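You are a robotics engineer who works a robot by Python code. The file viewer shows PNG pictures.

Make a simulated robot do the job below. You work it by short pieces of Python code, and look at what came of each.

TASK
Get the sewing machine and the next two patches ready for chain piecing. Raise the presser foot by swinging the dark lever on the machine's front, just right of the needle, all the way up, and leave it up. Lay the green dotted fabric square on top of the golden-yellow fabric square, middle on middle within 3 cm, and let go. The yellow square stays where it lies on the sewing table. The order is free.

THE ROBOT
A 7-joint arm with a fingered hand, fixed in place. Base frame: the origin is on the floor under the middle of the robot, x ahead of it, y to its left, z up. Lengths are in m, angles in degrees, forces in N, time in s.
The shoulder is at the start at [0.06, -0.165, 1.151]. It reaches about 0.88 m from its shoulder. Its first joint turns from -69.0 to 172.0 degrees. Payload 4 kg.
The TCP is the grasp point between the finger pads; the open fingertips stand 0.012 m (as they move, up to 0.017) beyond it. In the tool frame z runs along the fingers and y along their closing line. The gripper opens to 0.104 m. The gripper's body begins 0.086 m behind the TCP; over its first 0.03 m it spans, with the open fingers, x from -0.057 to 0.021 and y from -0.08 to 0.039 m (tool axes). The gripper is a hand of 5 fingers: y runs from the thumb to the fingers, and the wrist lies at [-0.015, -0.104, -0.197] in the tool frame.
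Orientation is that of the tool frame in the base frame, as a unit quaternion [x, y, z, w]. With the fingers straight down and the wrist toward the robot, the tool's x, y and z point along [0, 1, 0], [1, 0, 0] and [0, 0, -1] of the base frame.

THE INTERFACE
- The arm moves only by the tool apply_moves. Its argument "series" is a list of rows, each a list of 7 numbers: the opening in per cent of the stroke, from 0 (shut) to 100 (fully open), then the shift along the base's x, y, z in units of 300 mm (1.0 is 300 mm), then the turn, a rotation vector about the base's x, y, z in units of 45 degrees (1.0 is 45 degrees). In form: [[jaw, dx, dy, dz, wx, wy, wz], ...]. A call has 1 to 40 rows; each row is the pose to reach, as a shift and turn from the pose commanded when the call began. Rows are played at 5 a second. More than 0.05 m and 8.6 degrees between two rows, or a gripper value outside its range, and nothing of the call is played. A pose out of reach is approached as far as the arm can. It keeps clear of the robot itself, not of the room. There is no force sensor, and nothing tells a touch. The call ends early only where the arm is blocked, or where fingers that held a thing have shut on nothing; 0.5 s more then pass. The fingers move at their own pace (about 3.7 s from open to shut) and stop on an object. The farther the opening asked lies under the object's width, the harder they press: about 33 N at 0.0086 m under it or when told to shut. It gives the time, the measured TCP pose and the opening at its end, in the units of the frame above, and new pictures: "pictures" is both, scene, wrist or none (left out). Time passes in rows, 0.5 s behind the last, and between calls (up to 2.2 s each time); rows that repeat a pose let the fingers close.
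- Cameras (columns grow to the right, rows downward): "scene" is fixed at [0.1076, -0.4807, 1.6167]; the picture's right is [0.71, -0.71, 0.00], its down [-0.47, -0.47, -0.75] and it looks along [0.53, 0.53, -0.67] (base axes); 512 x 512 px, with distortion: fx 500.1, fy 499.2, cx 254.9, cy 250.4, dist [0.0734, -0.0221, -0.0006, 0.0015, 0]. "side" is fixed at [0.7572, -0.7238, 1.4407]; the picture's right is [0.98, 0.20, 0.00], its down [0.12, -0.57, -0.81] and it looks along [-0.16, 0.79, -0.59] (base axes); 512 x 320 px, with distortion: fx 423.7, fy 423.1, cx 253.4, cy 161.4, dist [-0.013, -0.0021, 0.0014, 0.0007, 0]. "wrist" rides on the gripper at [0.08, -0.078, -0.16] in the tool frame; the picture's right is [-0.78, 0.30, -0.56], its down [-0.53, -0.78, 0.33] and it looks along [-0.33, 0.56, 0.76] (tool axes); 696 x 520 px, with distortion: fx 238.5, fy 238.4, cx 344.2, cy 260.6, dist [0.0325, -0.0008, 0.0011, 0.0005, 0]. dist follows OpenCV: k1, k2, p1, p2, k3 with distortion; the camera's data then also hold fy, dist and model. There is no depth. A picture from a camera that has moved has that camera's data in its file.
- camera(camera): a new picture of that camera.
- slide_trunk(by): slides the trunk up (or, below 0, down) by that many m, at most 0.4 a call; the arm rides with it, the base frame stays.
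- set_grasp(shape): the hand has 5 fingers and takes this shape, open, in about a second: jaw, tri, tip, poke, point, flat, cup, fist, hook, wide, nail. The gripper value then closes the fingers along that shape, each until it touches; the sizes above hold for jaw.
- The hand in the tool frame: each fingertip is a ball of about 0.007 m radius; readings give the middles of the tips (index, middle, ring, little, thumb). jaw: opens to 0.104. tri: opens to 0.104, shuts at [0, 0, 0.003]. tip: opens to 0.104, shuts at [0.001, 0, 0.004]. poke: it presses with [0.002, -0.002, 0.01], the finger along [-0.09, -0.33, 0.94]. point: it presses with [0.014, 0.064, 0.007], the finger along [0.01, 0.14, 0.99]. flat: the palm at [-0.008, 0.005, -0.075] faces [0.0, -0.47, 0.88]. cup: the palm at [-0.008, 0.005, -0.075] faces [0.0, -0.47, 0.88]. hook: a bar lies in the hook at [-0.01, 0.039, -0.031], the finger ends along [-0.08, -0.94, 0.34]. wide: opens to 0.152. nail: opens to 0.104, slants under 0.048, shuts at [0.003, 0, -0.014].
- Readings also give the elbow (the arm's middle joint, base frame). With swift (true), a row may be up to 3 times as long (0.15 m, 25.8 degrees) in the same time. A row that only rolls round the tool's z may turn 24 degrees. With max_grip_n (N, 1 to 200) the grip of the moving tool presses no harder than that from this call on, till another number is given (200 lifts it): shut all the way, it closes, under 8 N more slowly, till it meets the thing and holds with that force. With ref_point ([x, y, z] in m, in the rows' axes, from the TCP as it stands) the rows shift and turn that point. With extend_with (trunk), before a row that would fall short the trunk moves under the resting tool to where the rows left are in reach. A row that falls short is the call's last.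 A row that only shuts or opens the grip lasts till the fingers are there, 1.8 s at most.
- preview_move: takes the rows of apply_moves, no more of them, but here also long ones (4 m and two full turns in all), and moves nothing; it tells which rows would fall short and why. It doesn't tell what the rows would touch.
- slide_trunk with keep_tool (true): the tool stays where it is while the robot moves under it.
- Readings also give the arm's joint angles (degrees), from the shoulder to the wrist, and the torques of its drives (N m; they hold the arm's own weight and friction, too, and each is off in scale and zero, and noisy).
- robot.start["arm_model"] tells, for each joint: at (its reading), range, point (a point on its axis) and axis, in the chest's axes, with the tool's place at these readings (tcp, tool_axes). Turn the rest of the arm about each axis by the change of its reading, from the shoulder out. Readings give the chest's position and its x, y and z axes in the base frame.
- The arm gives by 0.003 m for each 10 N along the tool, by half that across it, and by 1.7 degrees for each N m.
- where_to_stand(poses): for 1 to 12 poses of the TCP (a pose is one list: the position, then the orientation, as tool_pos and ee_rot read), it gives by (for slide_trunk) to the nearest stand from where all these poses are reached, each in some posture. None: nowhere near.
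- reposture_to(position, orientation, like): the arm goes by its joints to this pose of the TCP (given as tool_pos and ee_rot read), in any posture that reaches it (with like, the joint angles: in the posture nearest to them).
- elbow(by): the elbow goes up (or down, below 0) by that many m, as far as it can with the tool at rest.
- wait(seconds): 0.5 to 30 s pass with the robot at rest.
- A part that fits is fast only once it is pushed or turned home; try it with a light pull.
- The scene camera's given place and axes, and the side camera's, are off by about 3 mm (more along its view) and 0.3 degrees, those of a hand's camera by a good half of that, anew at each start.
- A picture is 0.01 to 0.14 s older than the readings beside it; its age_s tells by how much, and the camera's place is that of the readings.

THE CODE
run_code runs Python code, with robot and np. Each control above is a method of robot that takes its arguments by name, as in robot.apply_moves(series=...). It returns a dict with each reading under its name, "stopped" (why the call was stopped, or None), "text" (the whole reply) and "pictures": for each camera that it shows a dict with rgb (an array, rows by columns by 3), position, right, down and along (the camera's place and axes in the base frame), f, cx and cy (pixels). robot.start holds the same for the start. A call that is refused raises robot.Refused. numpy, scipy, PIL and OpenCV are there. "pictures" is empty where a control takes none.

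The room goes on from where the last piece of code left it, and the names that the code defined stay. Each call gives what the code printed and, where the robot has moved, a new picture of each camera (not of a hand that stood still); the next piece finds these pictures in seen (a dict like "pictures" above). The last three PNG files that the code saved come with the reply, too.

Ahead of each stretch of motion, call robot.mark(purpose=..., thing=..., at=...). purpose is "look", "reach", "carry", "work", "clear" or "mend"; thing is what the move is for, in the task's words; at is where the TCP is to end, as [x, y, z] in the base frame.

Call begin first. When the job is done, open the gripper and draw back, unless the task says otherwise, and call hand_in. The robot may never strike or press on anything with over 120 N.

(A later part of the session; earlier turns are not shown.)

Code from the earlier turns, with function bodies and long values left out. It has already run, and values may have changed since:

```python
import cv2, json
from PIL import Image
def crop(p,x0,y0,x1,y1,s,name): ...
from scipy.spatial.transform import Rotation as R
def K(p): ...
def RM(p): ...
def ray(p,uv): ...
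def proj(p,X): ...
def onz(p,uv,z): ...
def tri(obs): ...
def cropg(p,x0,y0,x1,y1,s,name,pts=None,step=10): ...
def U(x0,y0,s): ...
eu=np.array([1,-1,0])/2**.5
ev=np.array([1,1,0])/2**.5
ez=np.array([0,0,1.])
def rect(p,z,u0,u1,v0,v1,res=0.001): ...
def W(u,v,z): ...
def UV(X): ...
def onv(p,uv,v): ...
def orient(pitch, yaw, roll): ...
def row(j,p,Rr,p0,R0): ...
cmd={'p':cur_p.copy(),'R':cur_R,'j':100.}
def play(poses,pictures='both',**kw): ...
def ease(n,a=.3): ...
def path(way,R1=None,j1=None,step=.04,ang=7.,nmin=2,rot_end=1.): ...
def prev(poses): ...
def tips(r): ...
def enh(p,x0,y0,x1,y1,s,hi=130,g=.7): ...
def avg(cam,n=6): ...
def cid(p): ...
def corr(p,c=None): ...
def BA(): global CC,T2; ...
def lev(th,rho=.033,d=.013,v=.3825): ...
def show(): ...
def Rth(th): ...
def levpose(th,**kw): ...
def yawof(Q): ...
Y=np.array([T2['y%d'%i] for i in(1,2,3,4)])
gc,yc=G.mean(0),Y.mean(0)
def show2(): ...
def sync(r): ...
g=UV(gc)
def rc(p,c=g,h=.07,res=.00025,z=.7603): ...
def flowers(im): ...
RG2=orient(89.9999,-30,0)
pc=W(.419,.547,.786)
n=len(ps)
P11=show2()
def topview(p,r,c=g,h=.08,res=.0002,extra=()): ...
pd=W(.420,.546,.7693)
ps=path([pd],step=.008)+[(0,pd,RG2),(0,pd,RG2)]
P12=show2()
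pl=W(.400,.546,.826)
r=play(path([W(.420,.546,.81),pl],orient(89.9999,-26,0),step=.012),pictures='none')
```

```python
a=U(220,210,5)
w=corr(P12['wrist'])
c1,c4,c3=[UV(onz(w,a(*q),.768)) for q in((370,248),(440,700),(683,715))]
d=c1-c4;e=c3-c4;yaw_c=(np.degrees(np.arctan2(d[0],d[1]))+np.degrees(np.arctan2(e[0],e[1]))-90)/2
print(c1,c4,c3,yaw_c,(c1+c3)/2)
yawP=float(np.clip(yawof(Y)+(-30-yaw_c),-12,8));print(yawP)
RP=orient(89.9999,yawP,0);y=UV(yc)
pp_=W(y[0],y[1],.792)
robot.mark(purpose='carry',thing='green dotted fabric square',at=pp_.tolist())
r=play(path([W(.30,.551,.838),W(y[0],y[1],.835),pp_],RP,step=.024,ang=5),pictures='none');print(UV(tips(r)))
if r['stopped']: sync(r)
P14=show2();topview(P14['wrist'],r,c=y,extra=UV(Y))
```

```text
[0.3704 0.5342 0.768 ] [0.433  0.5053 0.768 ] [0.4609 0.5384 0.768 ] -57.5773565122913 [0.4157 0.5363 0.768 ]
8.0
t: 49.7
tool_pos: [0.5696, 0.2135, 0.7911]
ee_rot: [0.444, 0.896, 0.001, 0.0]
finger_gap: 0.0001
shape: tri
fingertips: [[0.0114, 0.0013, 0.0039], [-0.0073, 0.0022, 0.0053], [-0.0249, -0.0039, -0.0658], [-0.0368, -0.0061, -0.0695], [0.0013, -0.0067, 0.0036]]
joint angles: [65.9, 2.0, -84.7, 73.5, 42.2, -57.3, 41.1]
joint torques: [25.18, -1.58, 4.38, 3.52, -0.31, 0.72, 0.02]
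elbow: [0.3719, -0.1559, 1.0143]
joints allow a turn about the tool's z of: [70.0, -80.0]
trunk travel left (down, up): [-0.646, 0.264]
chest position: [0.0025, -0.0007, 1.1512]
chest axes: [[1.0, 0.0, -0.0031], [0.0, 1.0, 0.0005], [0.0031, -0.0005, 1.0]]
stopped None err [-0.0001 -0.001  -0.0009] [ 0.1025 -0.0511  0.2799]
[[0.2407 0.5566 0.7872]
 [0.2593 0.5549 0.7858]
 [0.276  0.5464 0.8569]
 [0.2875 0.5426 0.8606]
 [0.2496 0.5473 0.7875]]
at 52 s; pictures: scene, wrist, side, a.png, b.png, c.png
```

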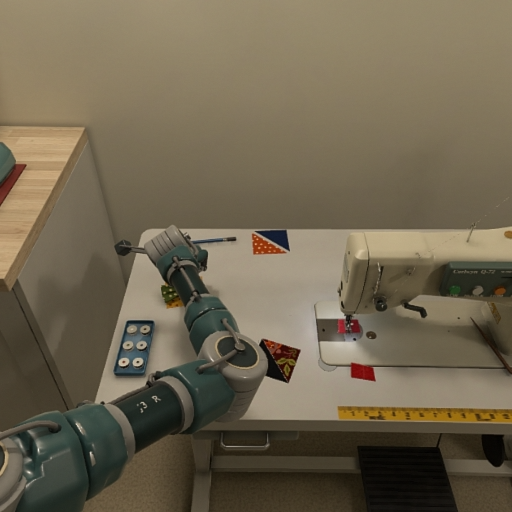

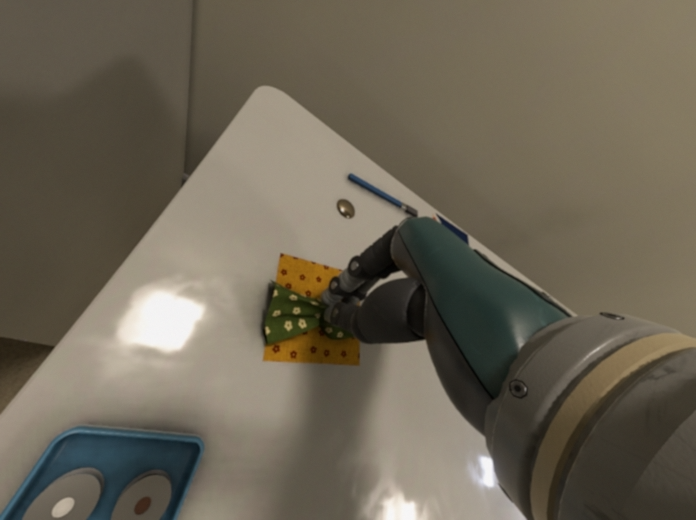

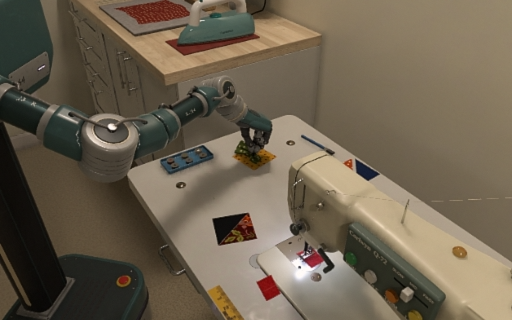

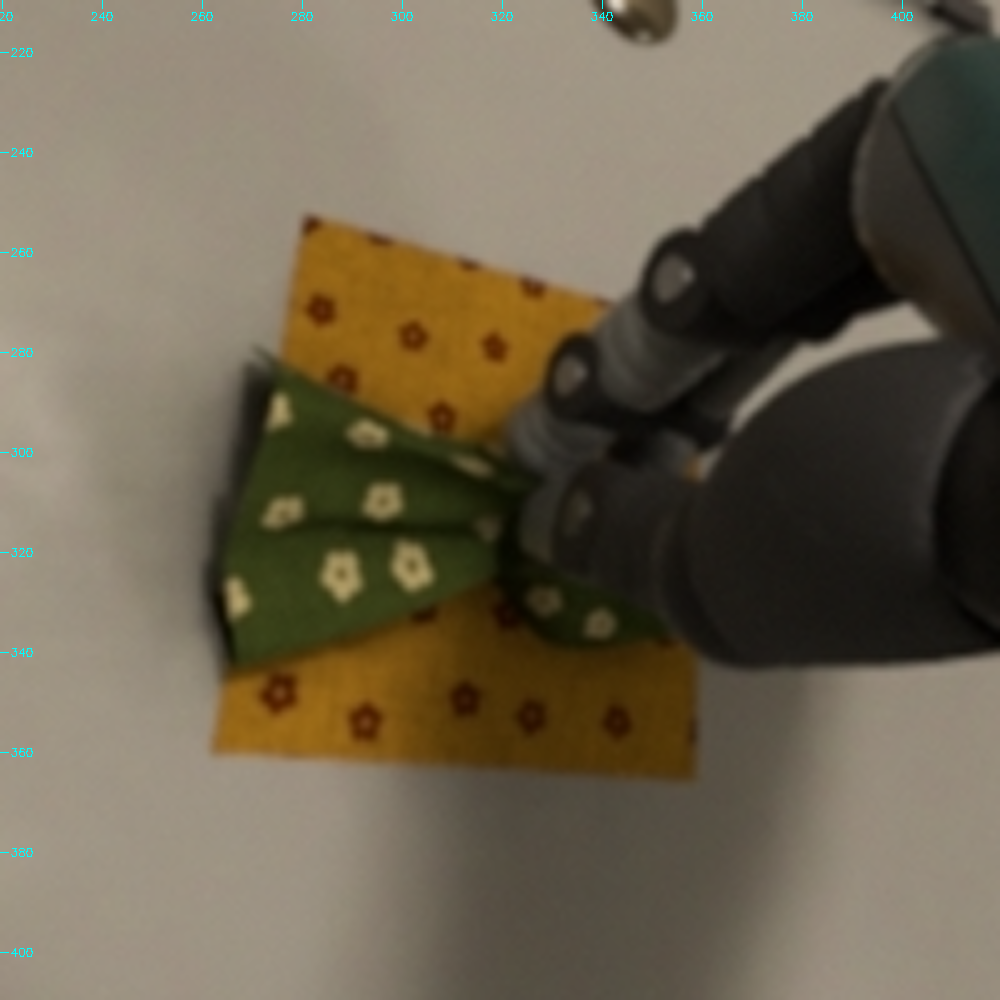

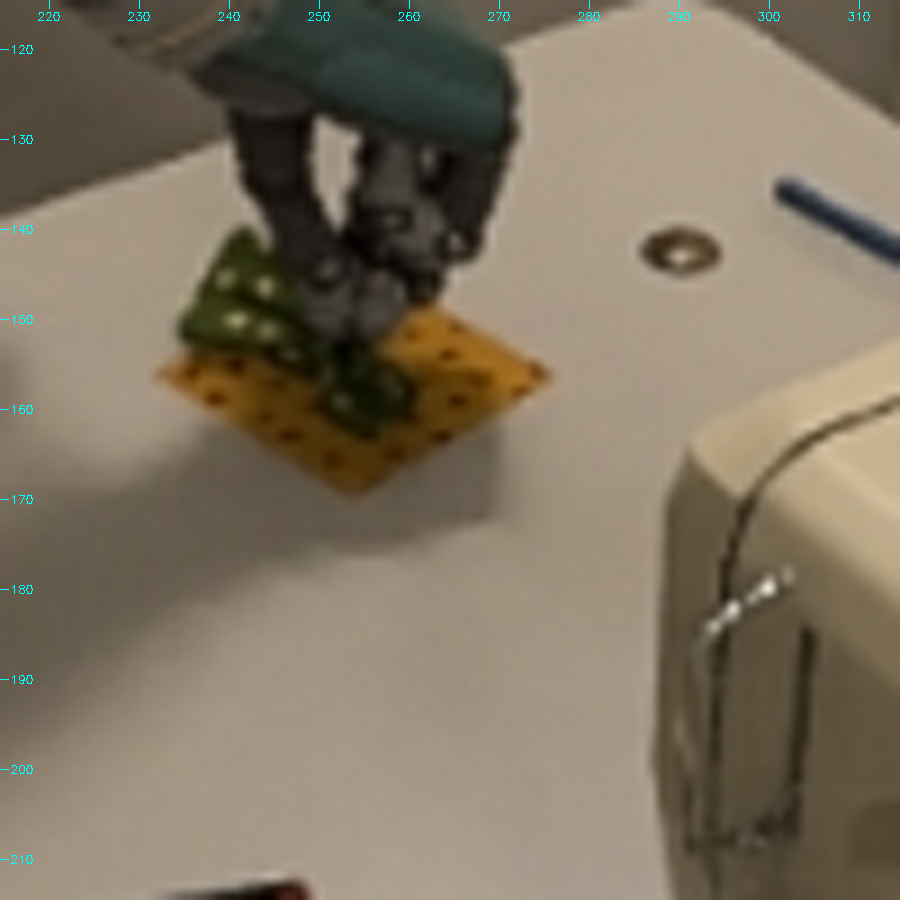

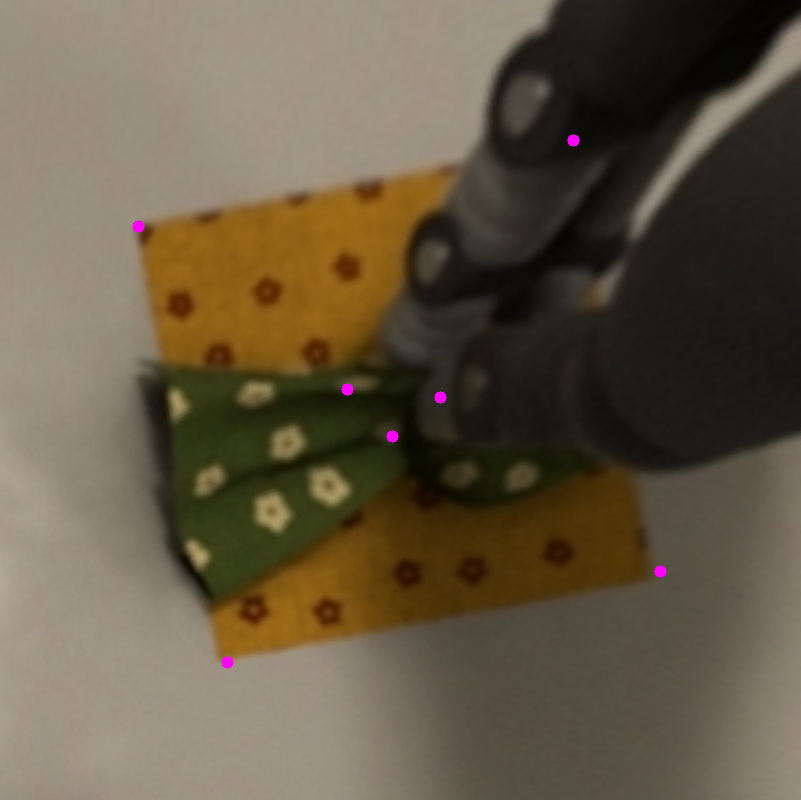

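```python
Aw,Asd,Asc=avg('wrist',3),avg('side',3),avg('scene',3)
Image.fromarray(enh(Aw,250,265,370,370,9,hi=170,g=.6)).save('a.png')
Image.fromarray(enh(Asd,228,134,280,174,20,hi=170,g=.6)).save('b.png')
Image.fromarray(enh(Asc,150,272,200,316,20,hi=170,g=.6)).save('c.png')
a=U(220,210,5);b=U(215,115,9);w=corr(P14['wrist']);s_=corr(P14['side'])
for n,qa,qb in[('f1',(341,573),(237,321)),('f2',(412,566),(267,331)),('f3',(283,511),(226,277)),('f4',(383,500),(264,286)),('cornerN',(232,668),(181,333))]:
    X,e=tri([(w,a(*qa)),(s_,b(*qb))]);print(n,UV(X),e)
```

```text
f1 [0.2211 0.5294 0.7727] [-0.0049  0.0062  0.0282 -0.0124]
f2 [0.2316 0.5339 0.7735] [-0.014   0.0179  0.0754 -0.0365]
f3 [0.2076 0.5333 0.7797] [ 0.0306 -0.0386 -0.1835  0.0827]
f4 [0.2209 0.5394 0.7818] [ 0.004  -0.0052 -0.0223  0.0116]
cornerN [0.2114 0.513  0.7682] [ 0.0946 -0.112  -0.5998  0.1934]
at 52 s; pictures: a.png, b.png, c.png
```

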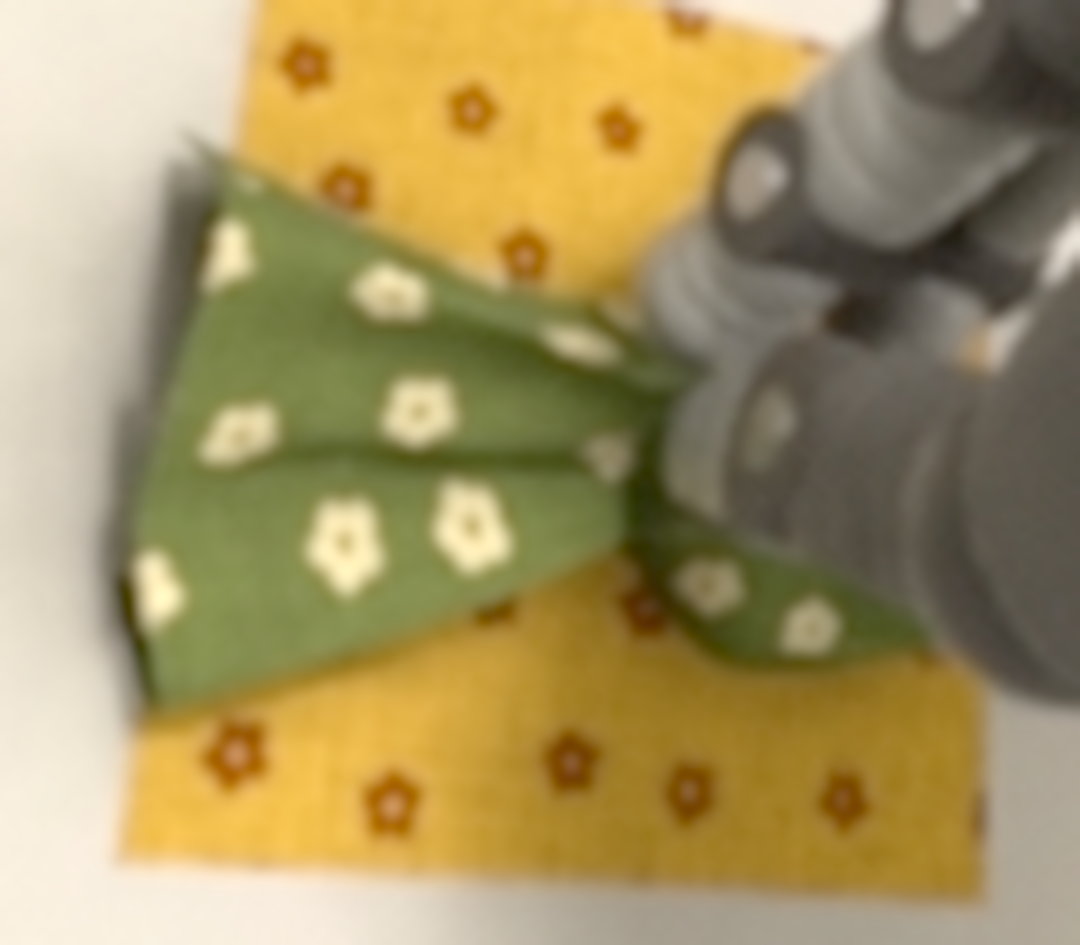

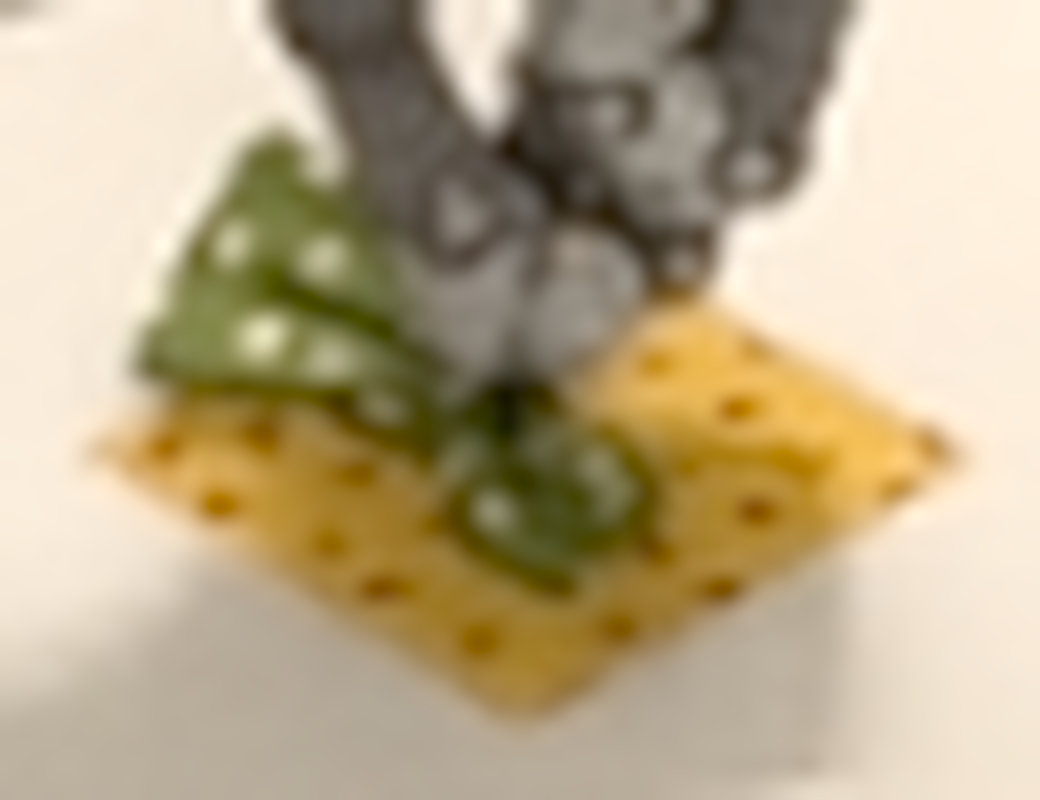

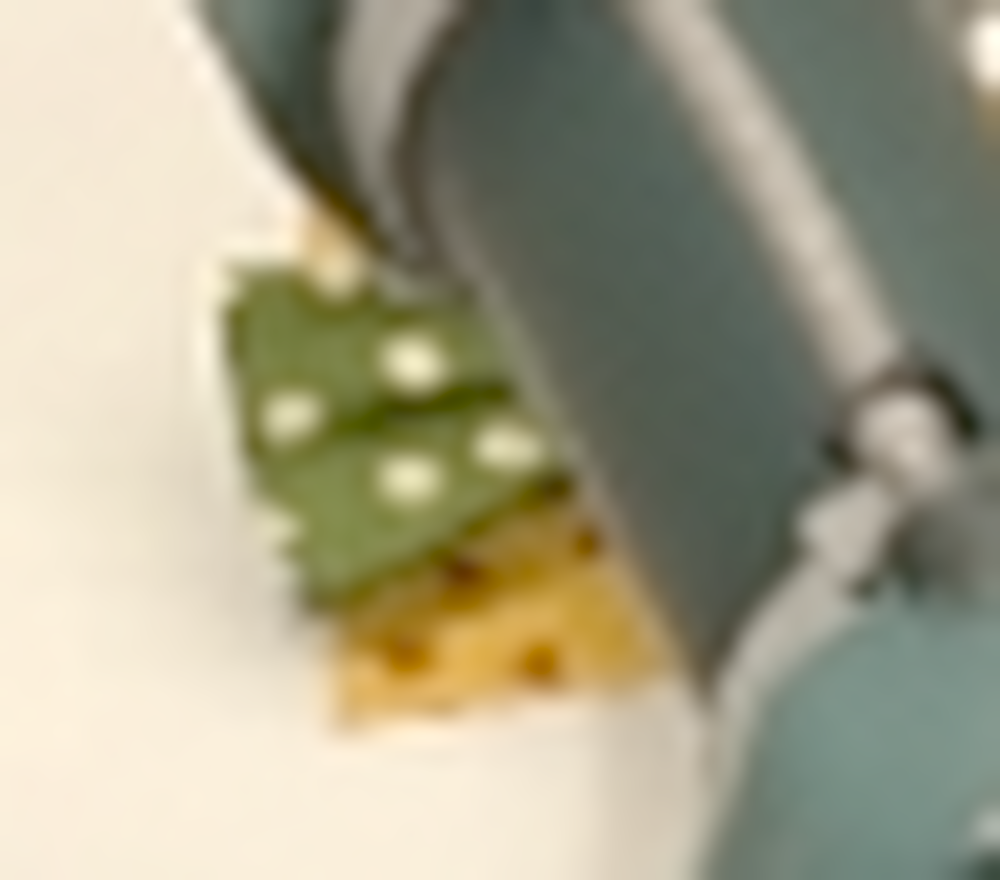

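```python
pq=W(y[0]-.001,y[1]+.024,.796)
robot.mark(purpose='carry',thing='green dotted fabric square',at=pq.tolist())
r=play(path([W(y[0],y[1]+.008,.798),pq],step=.008),pictures='none');print(UV(tips(r)))
if r['stopped']: sync(r)
def show3():
    ps={c:robot.camera(camera=c)['pictures'][c] for c in('wrist','side','scene')}
    Image.fromarray(enh(ps['wrist'],225,230,395,400,6,hi=190,g=.65)).save('a.png')
    Image.fromarray(enh(ps['side'],224,128,288,178,16,hi=190,g=.65)).save('b.png')
    return ps
P15=show3();topview(P15['wrist'],r,c=y,extra=UV(Y))
```

```text
t: 53.3
tool_pos: [0.5859, 0.2305, 0.7945]
ee_rot: [0.447, 0.895, 0.0, -0.001]
finger_gap: 0.0001
shape: tri
fingertips: [[0.0114, 0.0013, 0.0039], [-0.0073, 0.0022, 0.0053], [-0.0249, -0.0039, -0.0658], [-0.0368, -0.0061, -0.0695], [0.0013, -0.0067, 0.0036]]
joint angles: [69.3, -2.1, -87.8, 66.3, 46.6, -54.1, 40.7]
joint torques: [25.4, -2.04, 4.47, 2.61, -0.32, 0.74, 0.06]
elbow: [0.3767, -0.1301, 1.0326]
joints allow a turn about the tool's z of: [60.0, -60.0]
trunk travel left (down, up): [-0.646, 0.264]
chest position: [0.0026, -0.0005, 1.1511]
chest axes: [[1.0, 0.0, -0.0031], [0.0, 1.0, 0.0004], [0.0031, -0.0004, 1.0]]
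stopped None err [-0.     -0.0017 -0.0015] [ 0.051   0.1026 -0.0789]
[[0.2402 0.5802 0.7906]
 [0.2588 0.5784 0.7892]
 [0.2755 0.57   0.8603]
 [0.287  0.5661 0.8639]
 [0.2491 0.5708 0.7909]]
at 53 s; pictures: scene, wrist, side, a.png, b.png, c.png
```

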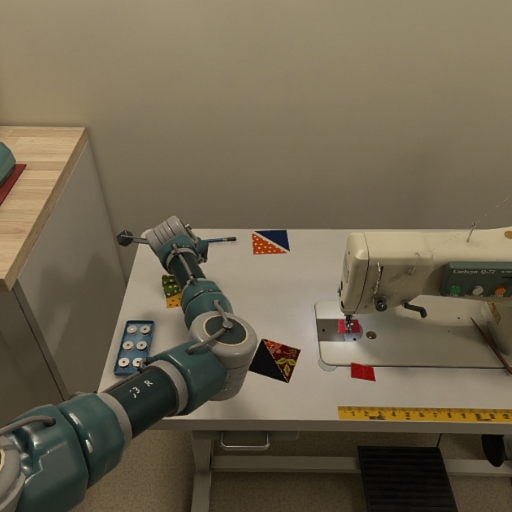

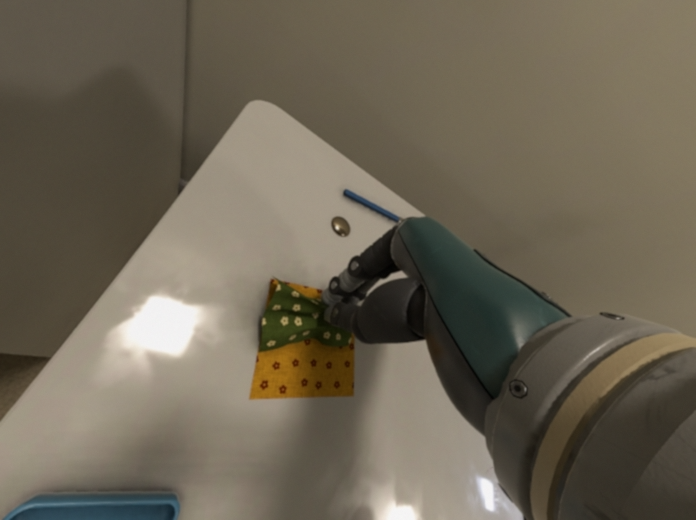

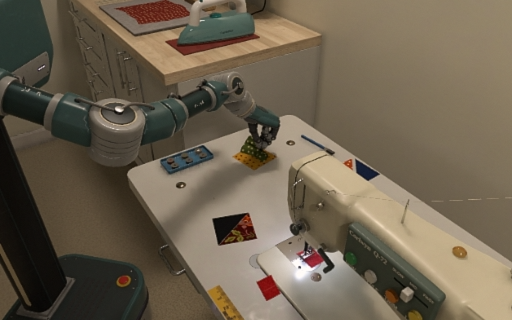

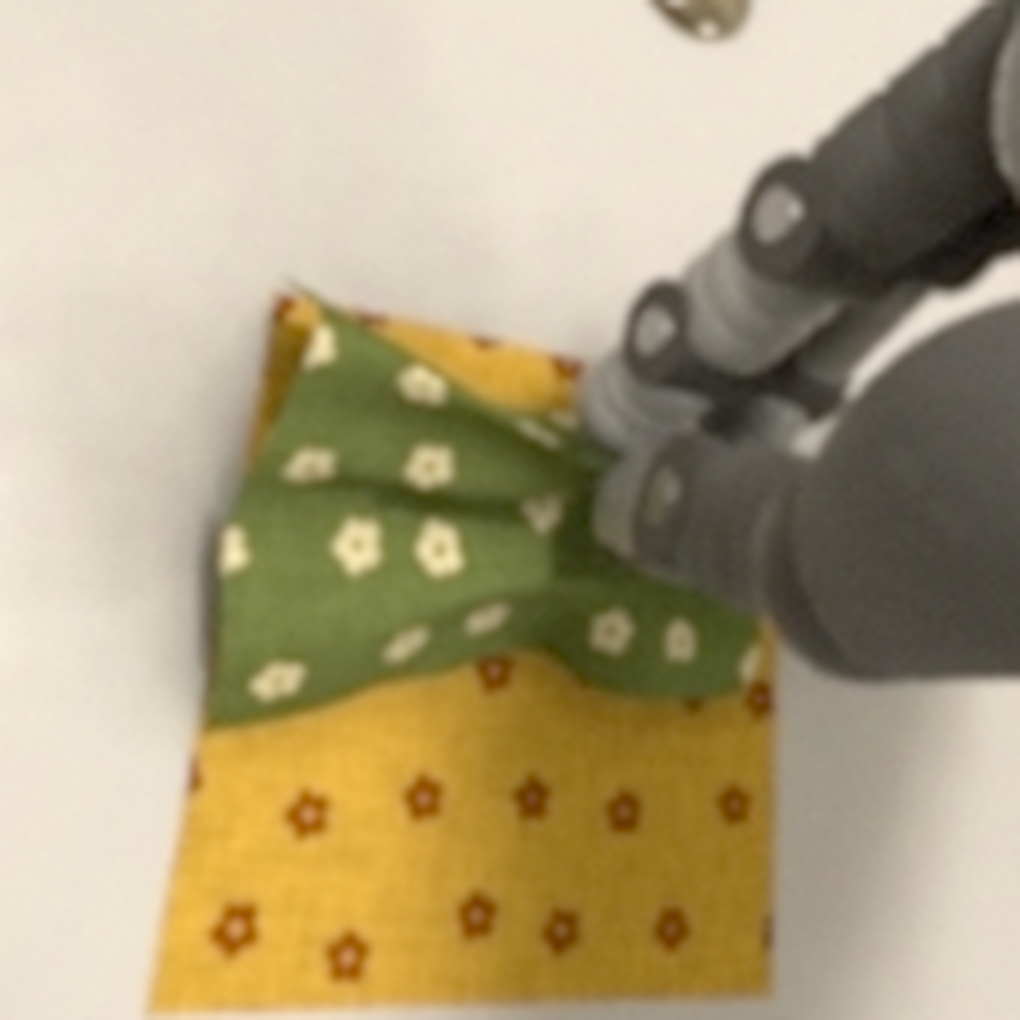

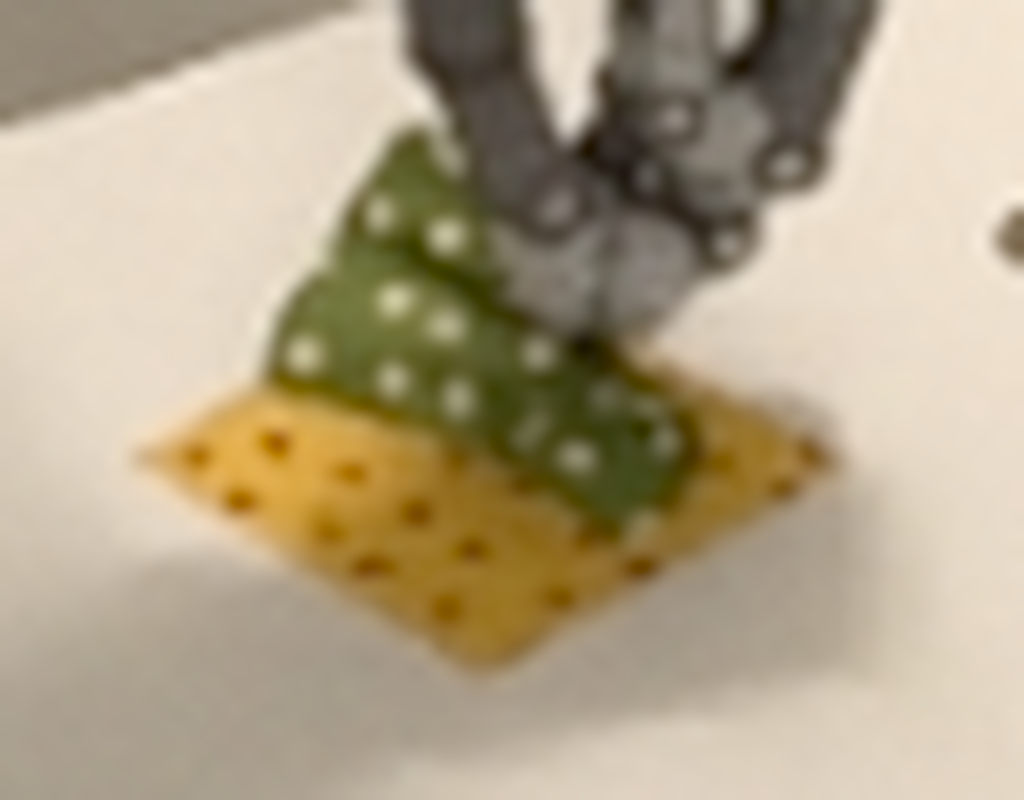

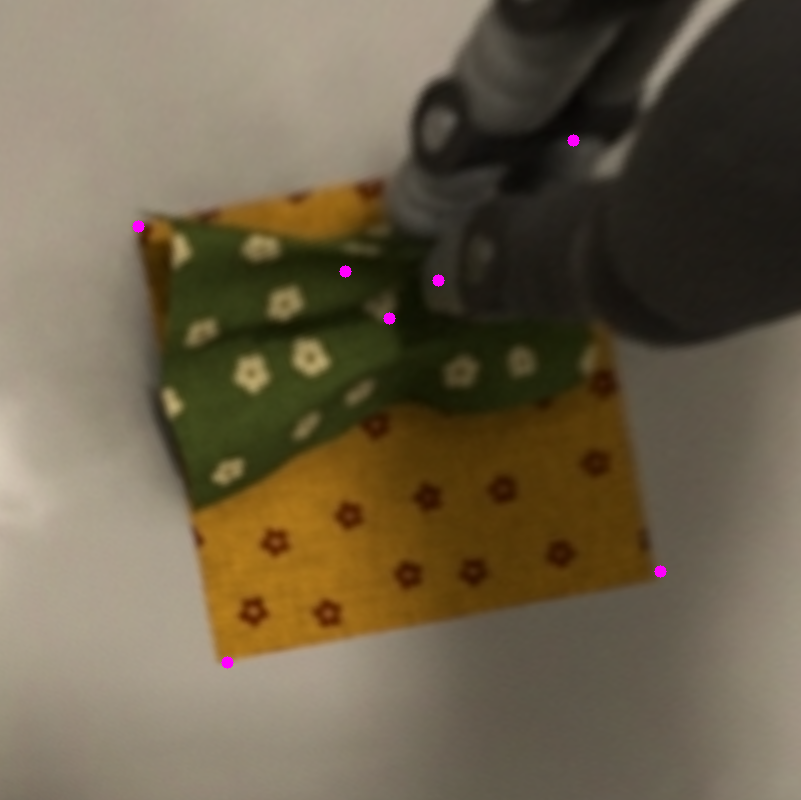

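```python
pq=W(y[0]+.002,y[1]+.008,.8085)
robot.mark(purpose='carry',thing='green dotted fabric square',at=pq.tolist())
r=play(path([W(y[0]-.001,y[1]+.024,.812),pq],step=.008),pictures='none');print(UV(tips(r)))
if r['stopped']: sync(r)
P16=show3();topview(P16['wrist'],r,c=y,extra=UV(Y))
```

```text
t: 54.7
tool_pos: [0.5775, 0.2181, 0.8068]
ee_rot: [0.447, 0.895, 0.0, 0.0]
finger_gap: 0.0001
shape: tri
fingertips: [[0.0114, 0.0013, 0.0039], [-0.0073, 0.0022, 0.0053], [-0.0249, -0.0039, -0.0658], [-0.0368, -0.0061, -0.0695], [0.0013, -0.0067, 0.0036]]
joint angles: [69.8, 1.3, -87.2, 72.5, 45.9, -56.6, 42.6]
joint torques: [25.77, -2.05, 4.45, 2.47, -0.26, 0.62, -0.01]
elbow: [0.3797, -0.1531, 1.0354]
joints allow a turn about the tool's z of: [70.0, -70.0]
trunk travel left (down, up): [-0.646, 0.264]
chest position: [0.0026, -0.0008, 1.1511]
chest axes: [[1.0, 0.0, -0.0031], [0.0, 1.0, 0.0006], [0.0031, -0.0006, 1.0]]
stopped None err [ 0.0008 -0.0006 -0.0017] [-0.0001  0.0001 -0.0789]
[[0.243  0.5655 0.8029]
 [0.2617 0.5637 0.8015]
 [0.2782 0.5552 0.8726]
 [0.2897 0.5514 0.8763]
 [0.2519 0.5561 0.8032]]
at 55 s; pictures: scene, wrist, side, a.png, b.png, c.png
```

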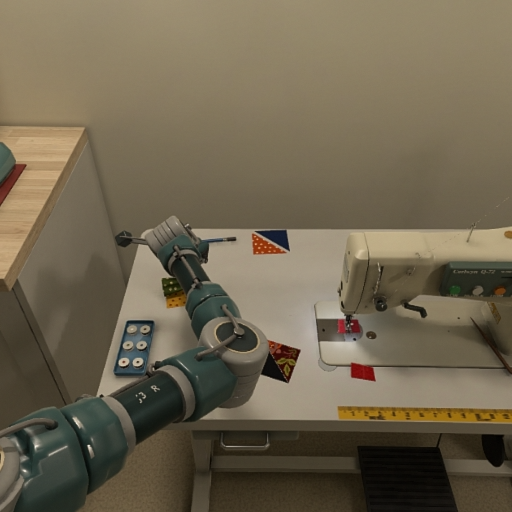

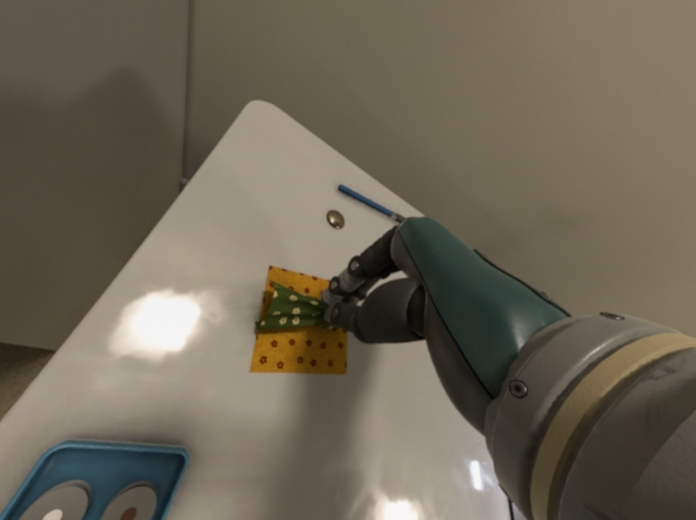

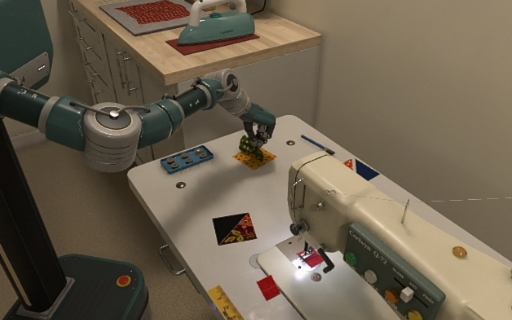

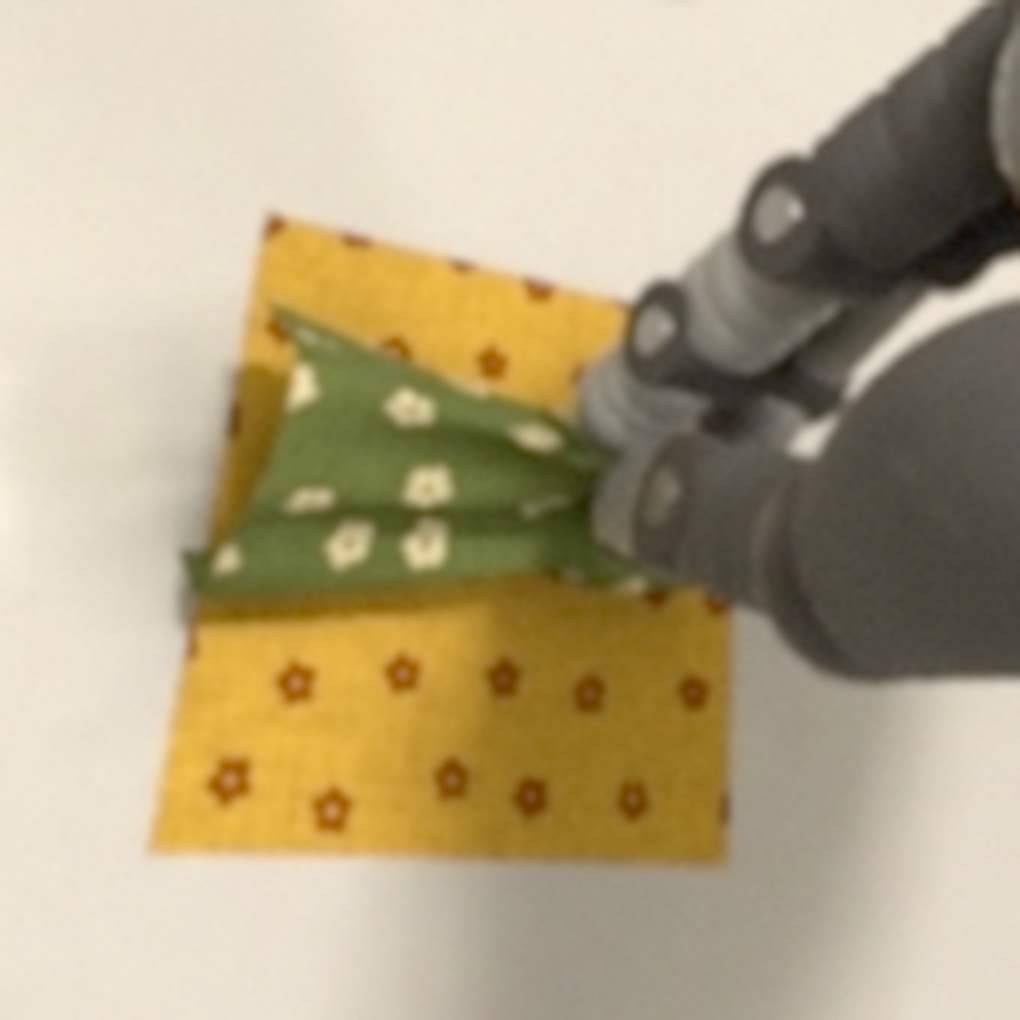

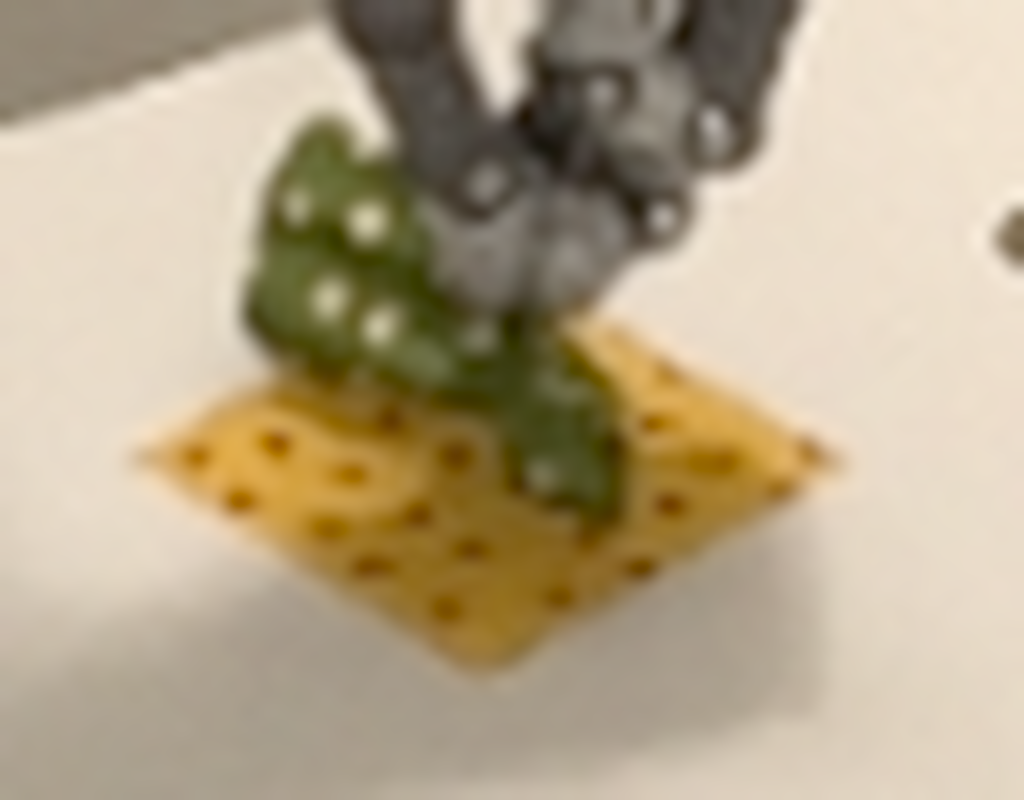

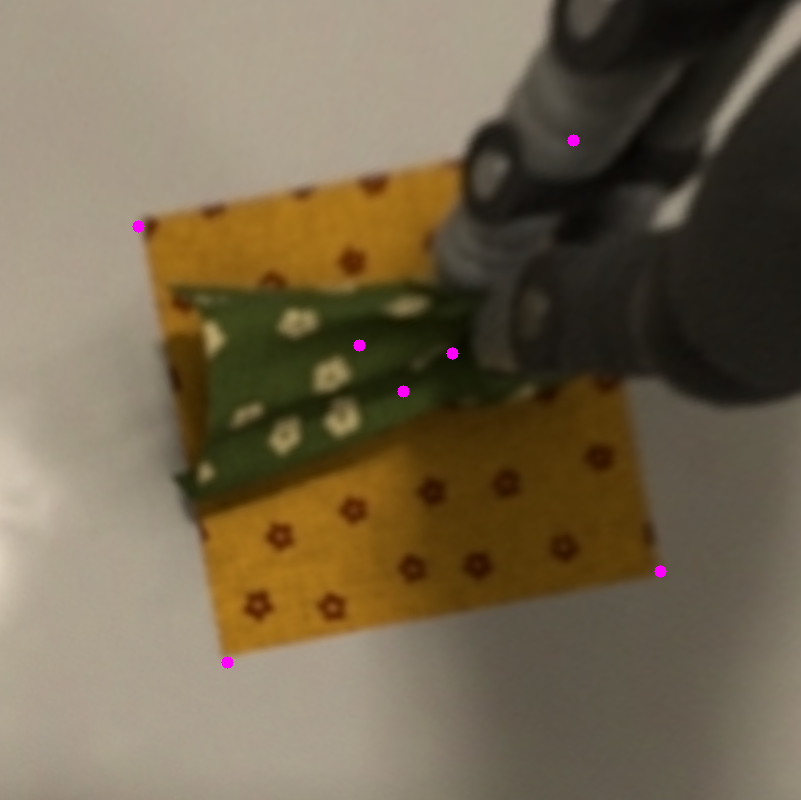

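```python
pq=W(.262,.511,.826)
robot.mark(purpose='carry',thing='green dotted fabric square',at=pq.tolist())
r=play(path([W(.254,.558,.845),W(.262,.515,.842),pq],step=.013),pictures='none');print(UV(tips(r)))
if r['stopped']: sync(r)
P17=show3();topview(P17['wrist'],r,c=y,extra=UV(Y))
```

```text
t: 56.8
tool_pos: [0.5465, 0.1757, 0.825]
ee_rot: [0.447, 0.895, 0.001, -0.001]
finger_gap: 0.0001
shape: tri
fingertips: [[0.0114, 0.0013, 0.0039], [-0.0073, 0.0022, 0.0053], [-0.0249, -0.0039, -0.0658], [-0.0368, -0.0061, -0.0695], [0.0013, -0.0067, 0.0036]]
joint angles: [70.4, 10.3, -87.0, 87.5, 44.4, -61.2, 47.3]
joint torques: [24.85, -0.68, 4.81, 2.32, -0.4, 0.71, -0.02]
elbow: [0.3805, -0.2067, 1.039]
joints allow a turn about the tool's z of: [100.0, -100.0]
trunk travel left (down, up): [-0.646, 0.264]
chest position: [0.0024, -0.0011, 1.1517]
chest axes: [[1.0, 0.0, -0.003], [0.0, 1.0, 0.0009], [0.003, -0.0009, 1.0]]
stopped None err [-0.0001 -0.0004 -0.001 ] [ 0.1536  0.0515 -0.0789]
[[0.2511 0.5136 0.8211]
 [0.2697 0.5118 0.8197]
 [0.2865 0.5032 0.8907]
 [0.2979 0.4994 0.8944]
 [0.26   0.5042 0.8214]]
at 57 s; pictures: scene, wrist, side, a.png, b.png, c.png
```

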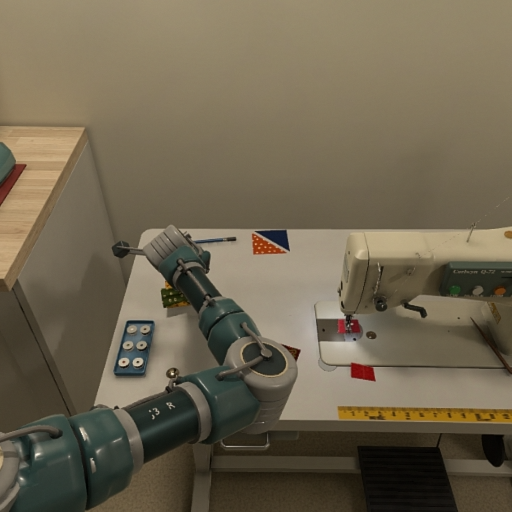

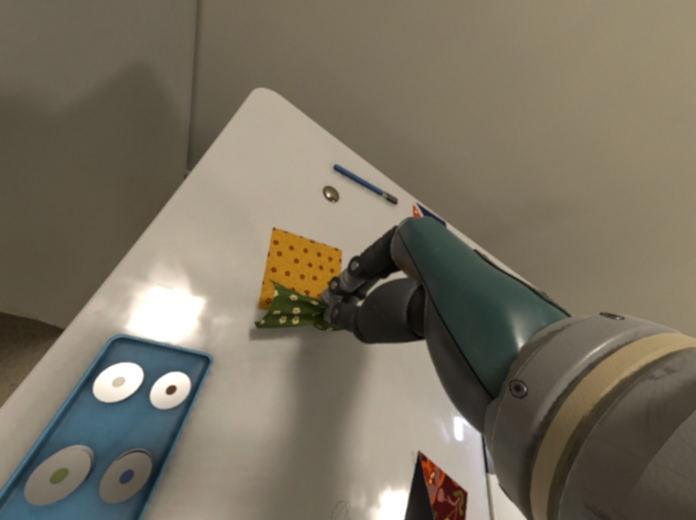

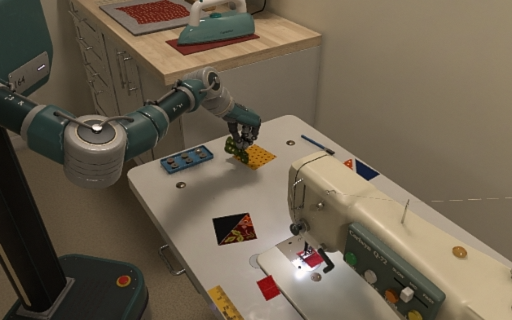

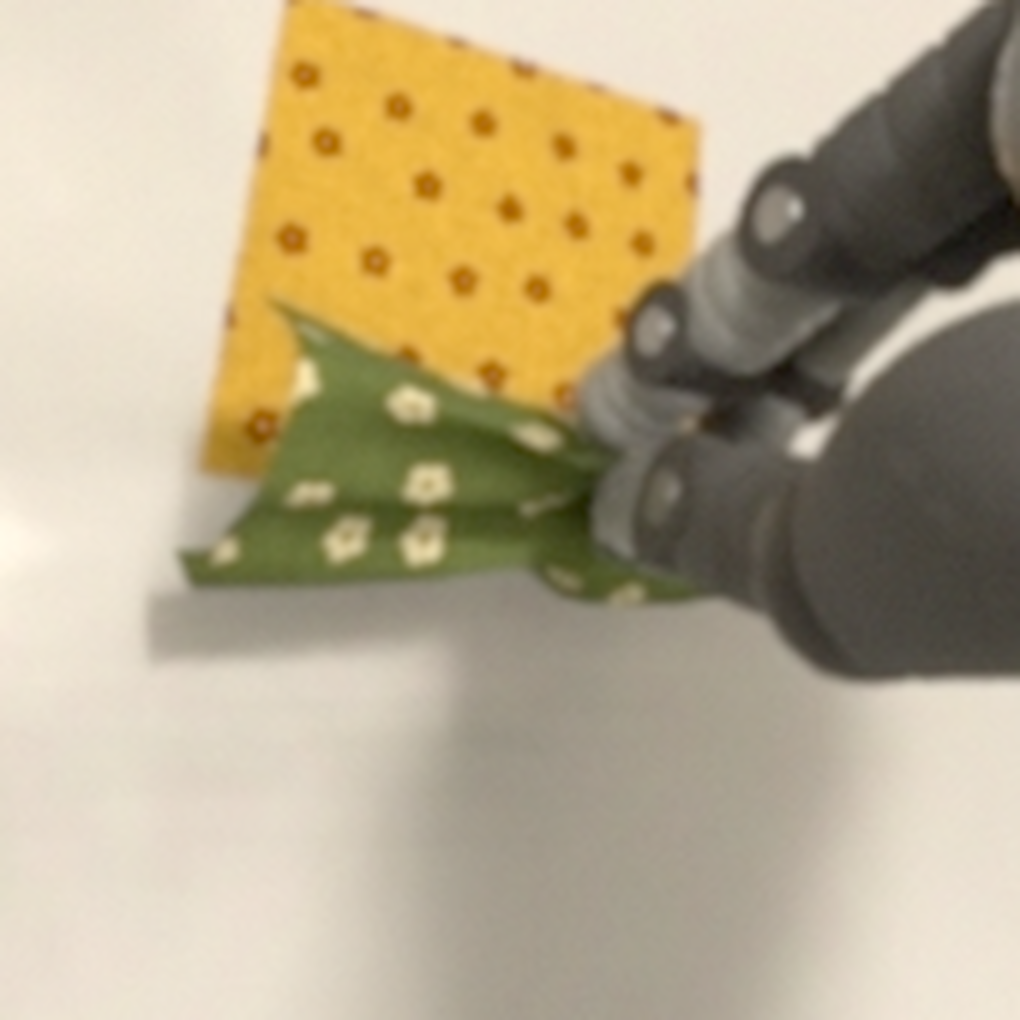

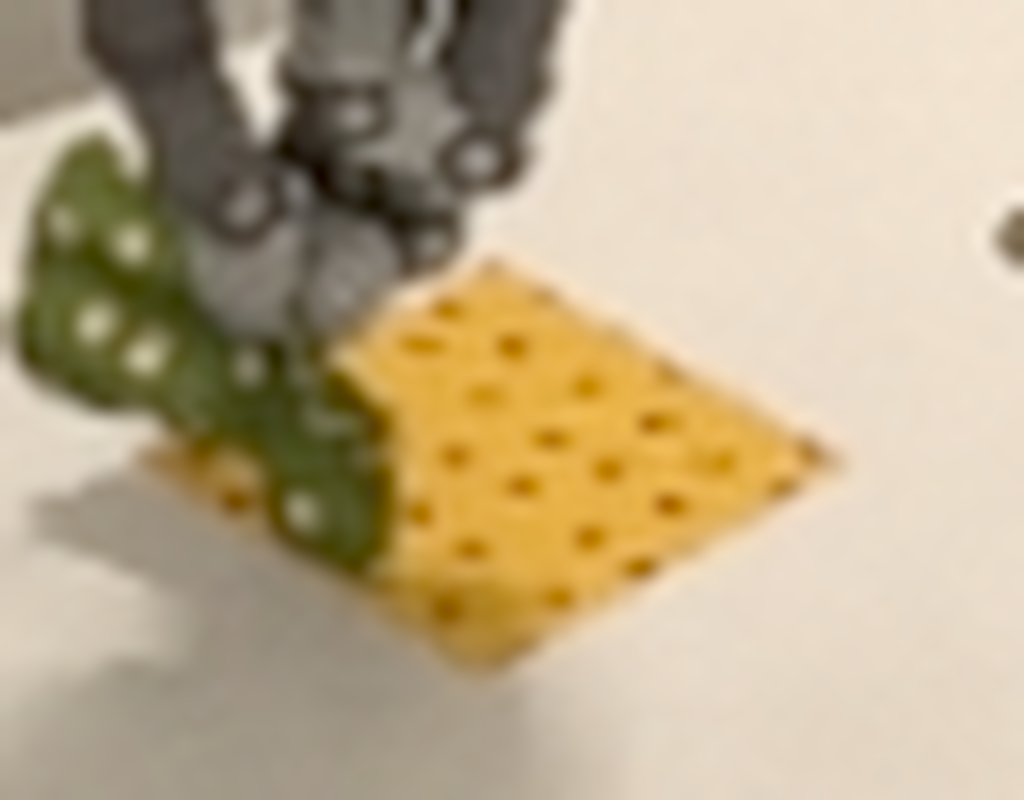

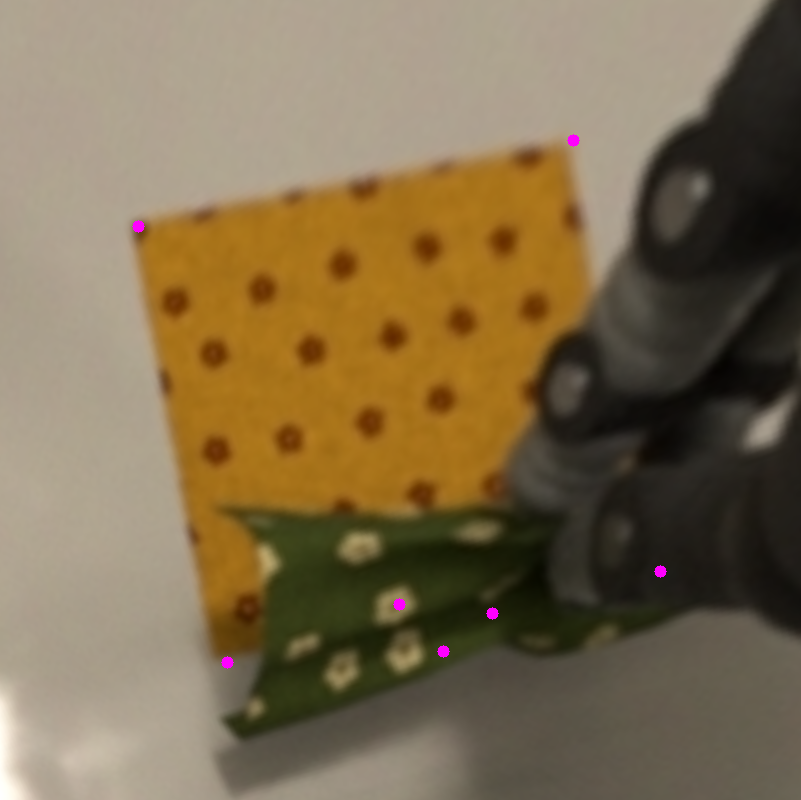

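```python
yy=np.radians(yawof(Y));th_=np.sin(yy)*eu+np.cos(yy)*ev;sh_=np.cos(yy)*eu-np.sin(yy)*ev
def YP(s,t,z): return np.array([yc[0],yc[1],0])+s*sh_+t*th_+z*ez
def ST(X): d=np.array(X)-np.array([yc[0],yc[1],0]); return np.stack([d@sh_,d@th_,d@ez],-1)
def tilt(a): return R.from_rotvec(sh_*np.radians(a))*RP
print(ST(cmd['p']),tilt(30).apply([0,0,1])@th_)
keys=[(.002,-.042,.821,0),(.003,-.036,.812,0),(.004,-.029,.804,0),(.004,-.023,.799,3),(.004,-.016,.796,8),(.004,-.009,.794,13),(.004,-.002,.792,18),(.004,.005,.791,23),(.004,.011,.790,27),(.004,.014,.789,29)]
ps=[(0,YP(s,t,z),tilt(a_)) for s,t,z,a_ in keys];prev(ps)
print(UV(ps[-1][1]+ps[-1][2].apply([[.08,-.078,-.16],[-.015,-.104,-.197]])))
robot.mark(purpose='carry',thing='green dotted fabric square',at=ps[-1][1].tolist())
r=play(ps,pictures='none');print(ST(tips(r)))
if r['stopped']: sync(r)
P18=show3();topview(P18['wrist'],r,c=y,extra=UV(Y))
```

```text
[ 0.0019 -0.0448  0.826 ] 0.5000014246234294
every row is in reach
fingertips at the last pose, as now bent (base frame): [[0.576, 0.233, 0.786], [0.588, 0.22, 0.783], [0.575, 0.175, 0.84], [0.58, 0.163, 0.84], [0.575, 0.221, 0.781]]
[[0.1765 0.4326 0.9063]
 [0.2692 0.383  0.9113]]
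t: 59.3
tool_pos: [0.5799, 0.2224, 0.7881]
ee_rot: [0.43, 0.868, 0.248, 0.031]
finger_gap: 0.0001
shape: tri
fingertips: [[0.0114, 0.0013, 0.0039], [-0.0073, 0.0022, 0.0053], [-0.0249, -0.0039, -0.0658], [-0.0368, -0.0061, -0.0695], [0.0013, -0.0067, 0.0036]]
joint angles: [51.8, 11.1, -79.9, 81.9, 6.9, -32.1, 62.3]
joint torques: [22.32, -2.59, 4.53, 4.71, -0.4, 0.78, 0.04]
elbow: [0.3282, -0.2091, 0.9451]
joints allow a turn about the tool's z of: [80.0, -130.0]
trunk travel left (down, up): [-0.646, 0.264]
chest position: [0.0033, -0.0008, 1.1514]
chest axes: [[1.0, 0.0, -0.0027], [0.0, 1.0, 0.0009], [0.0027, -0.0009, 1.0]]
stopped None err [-0.0008 -0.0016 -0.0009] [-0.1322 -0.082   0.2566]
[[-0.0062  0.0185  0.7871]
 [ 0.0118  0.0145  0.7833]
 [ 0.0264 -0.03    0.8399]
 [ 0.0369 -0.037   0.8403]
 [ 0.0007  0.0088  0.7821]]
at 60 s; pictures: scene, wrist, side, a.png, b.png, c.png
```

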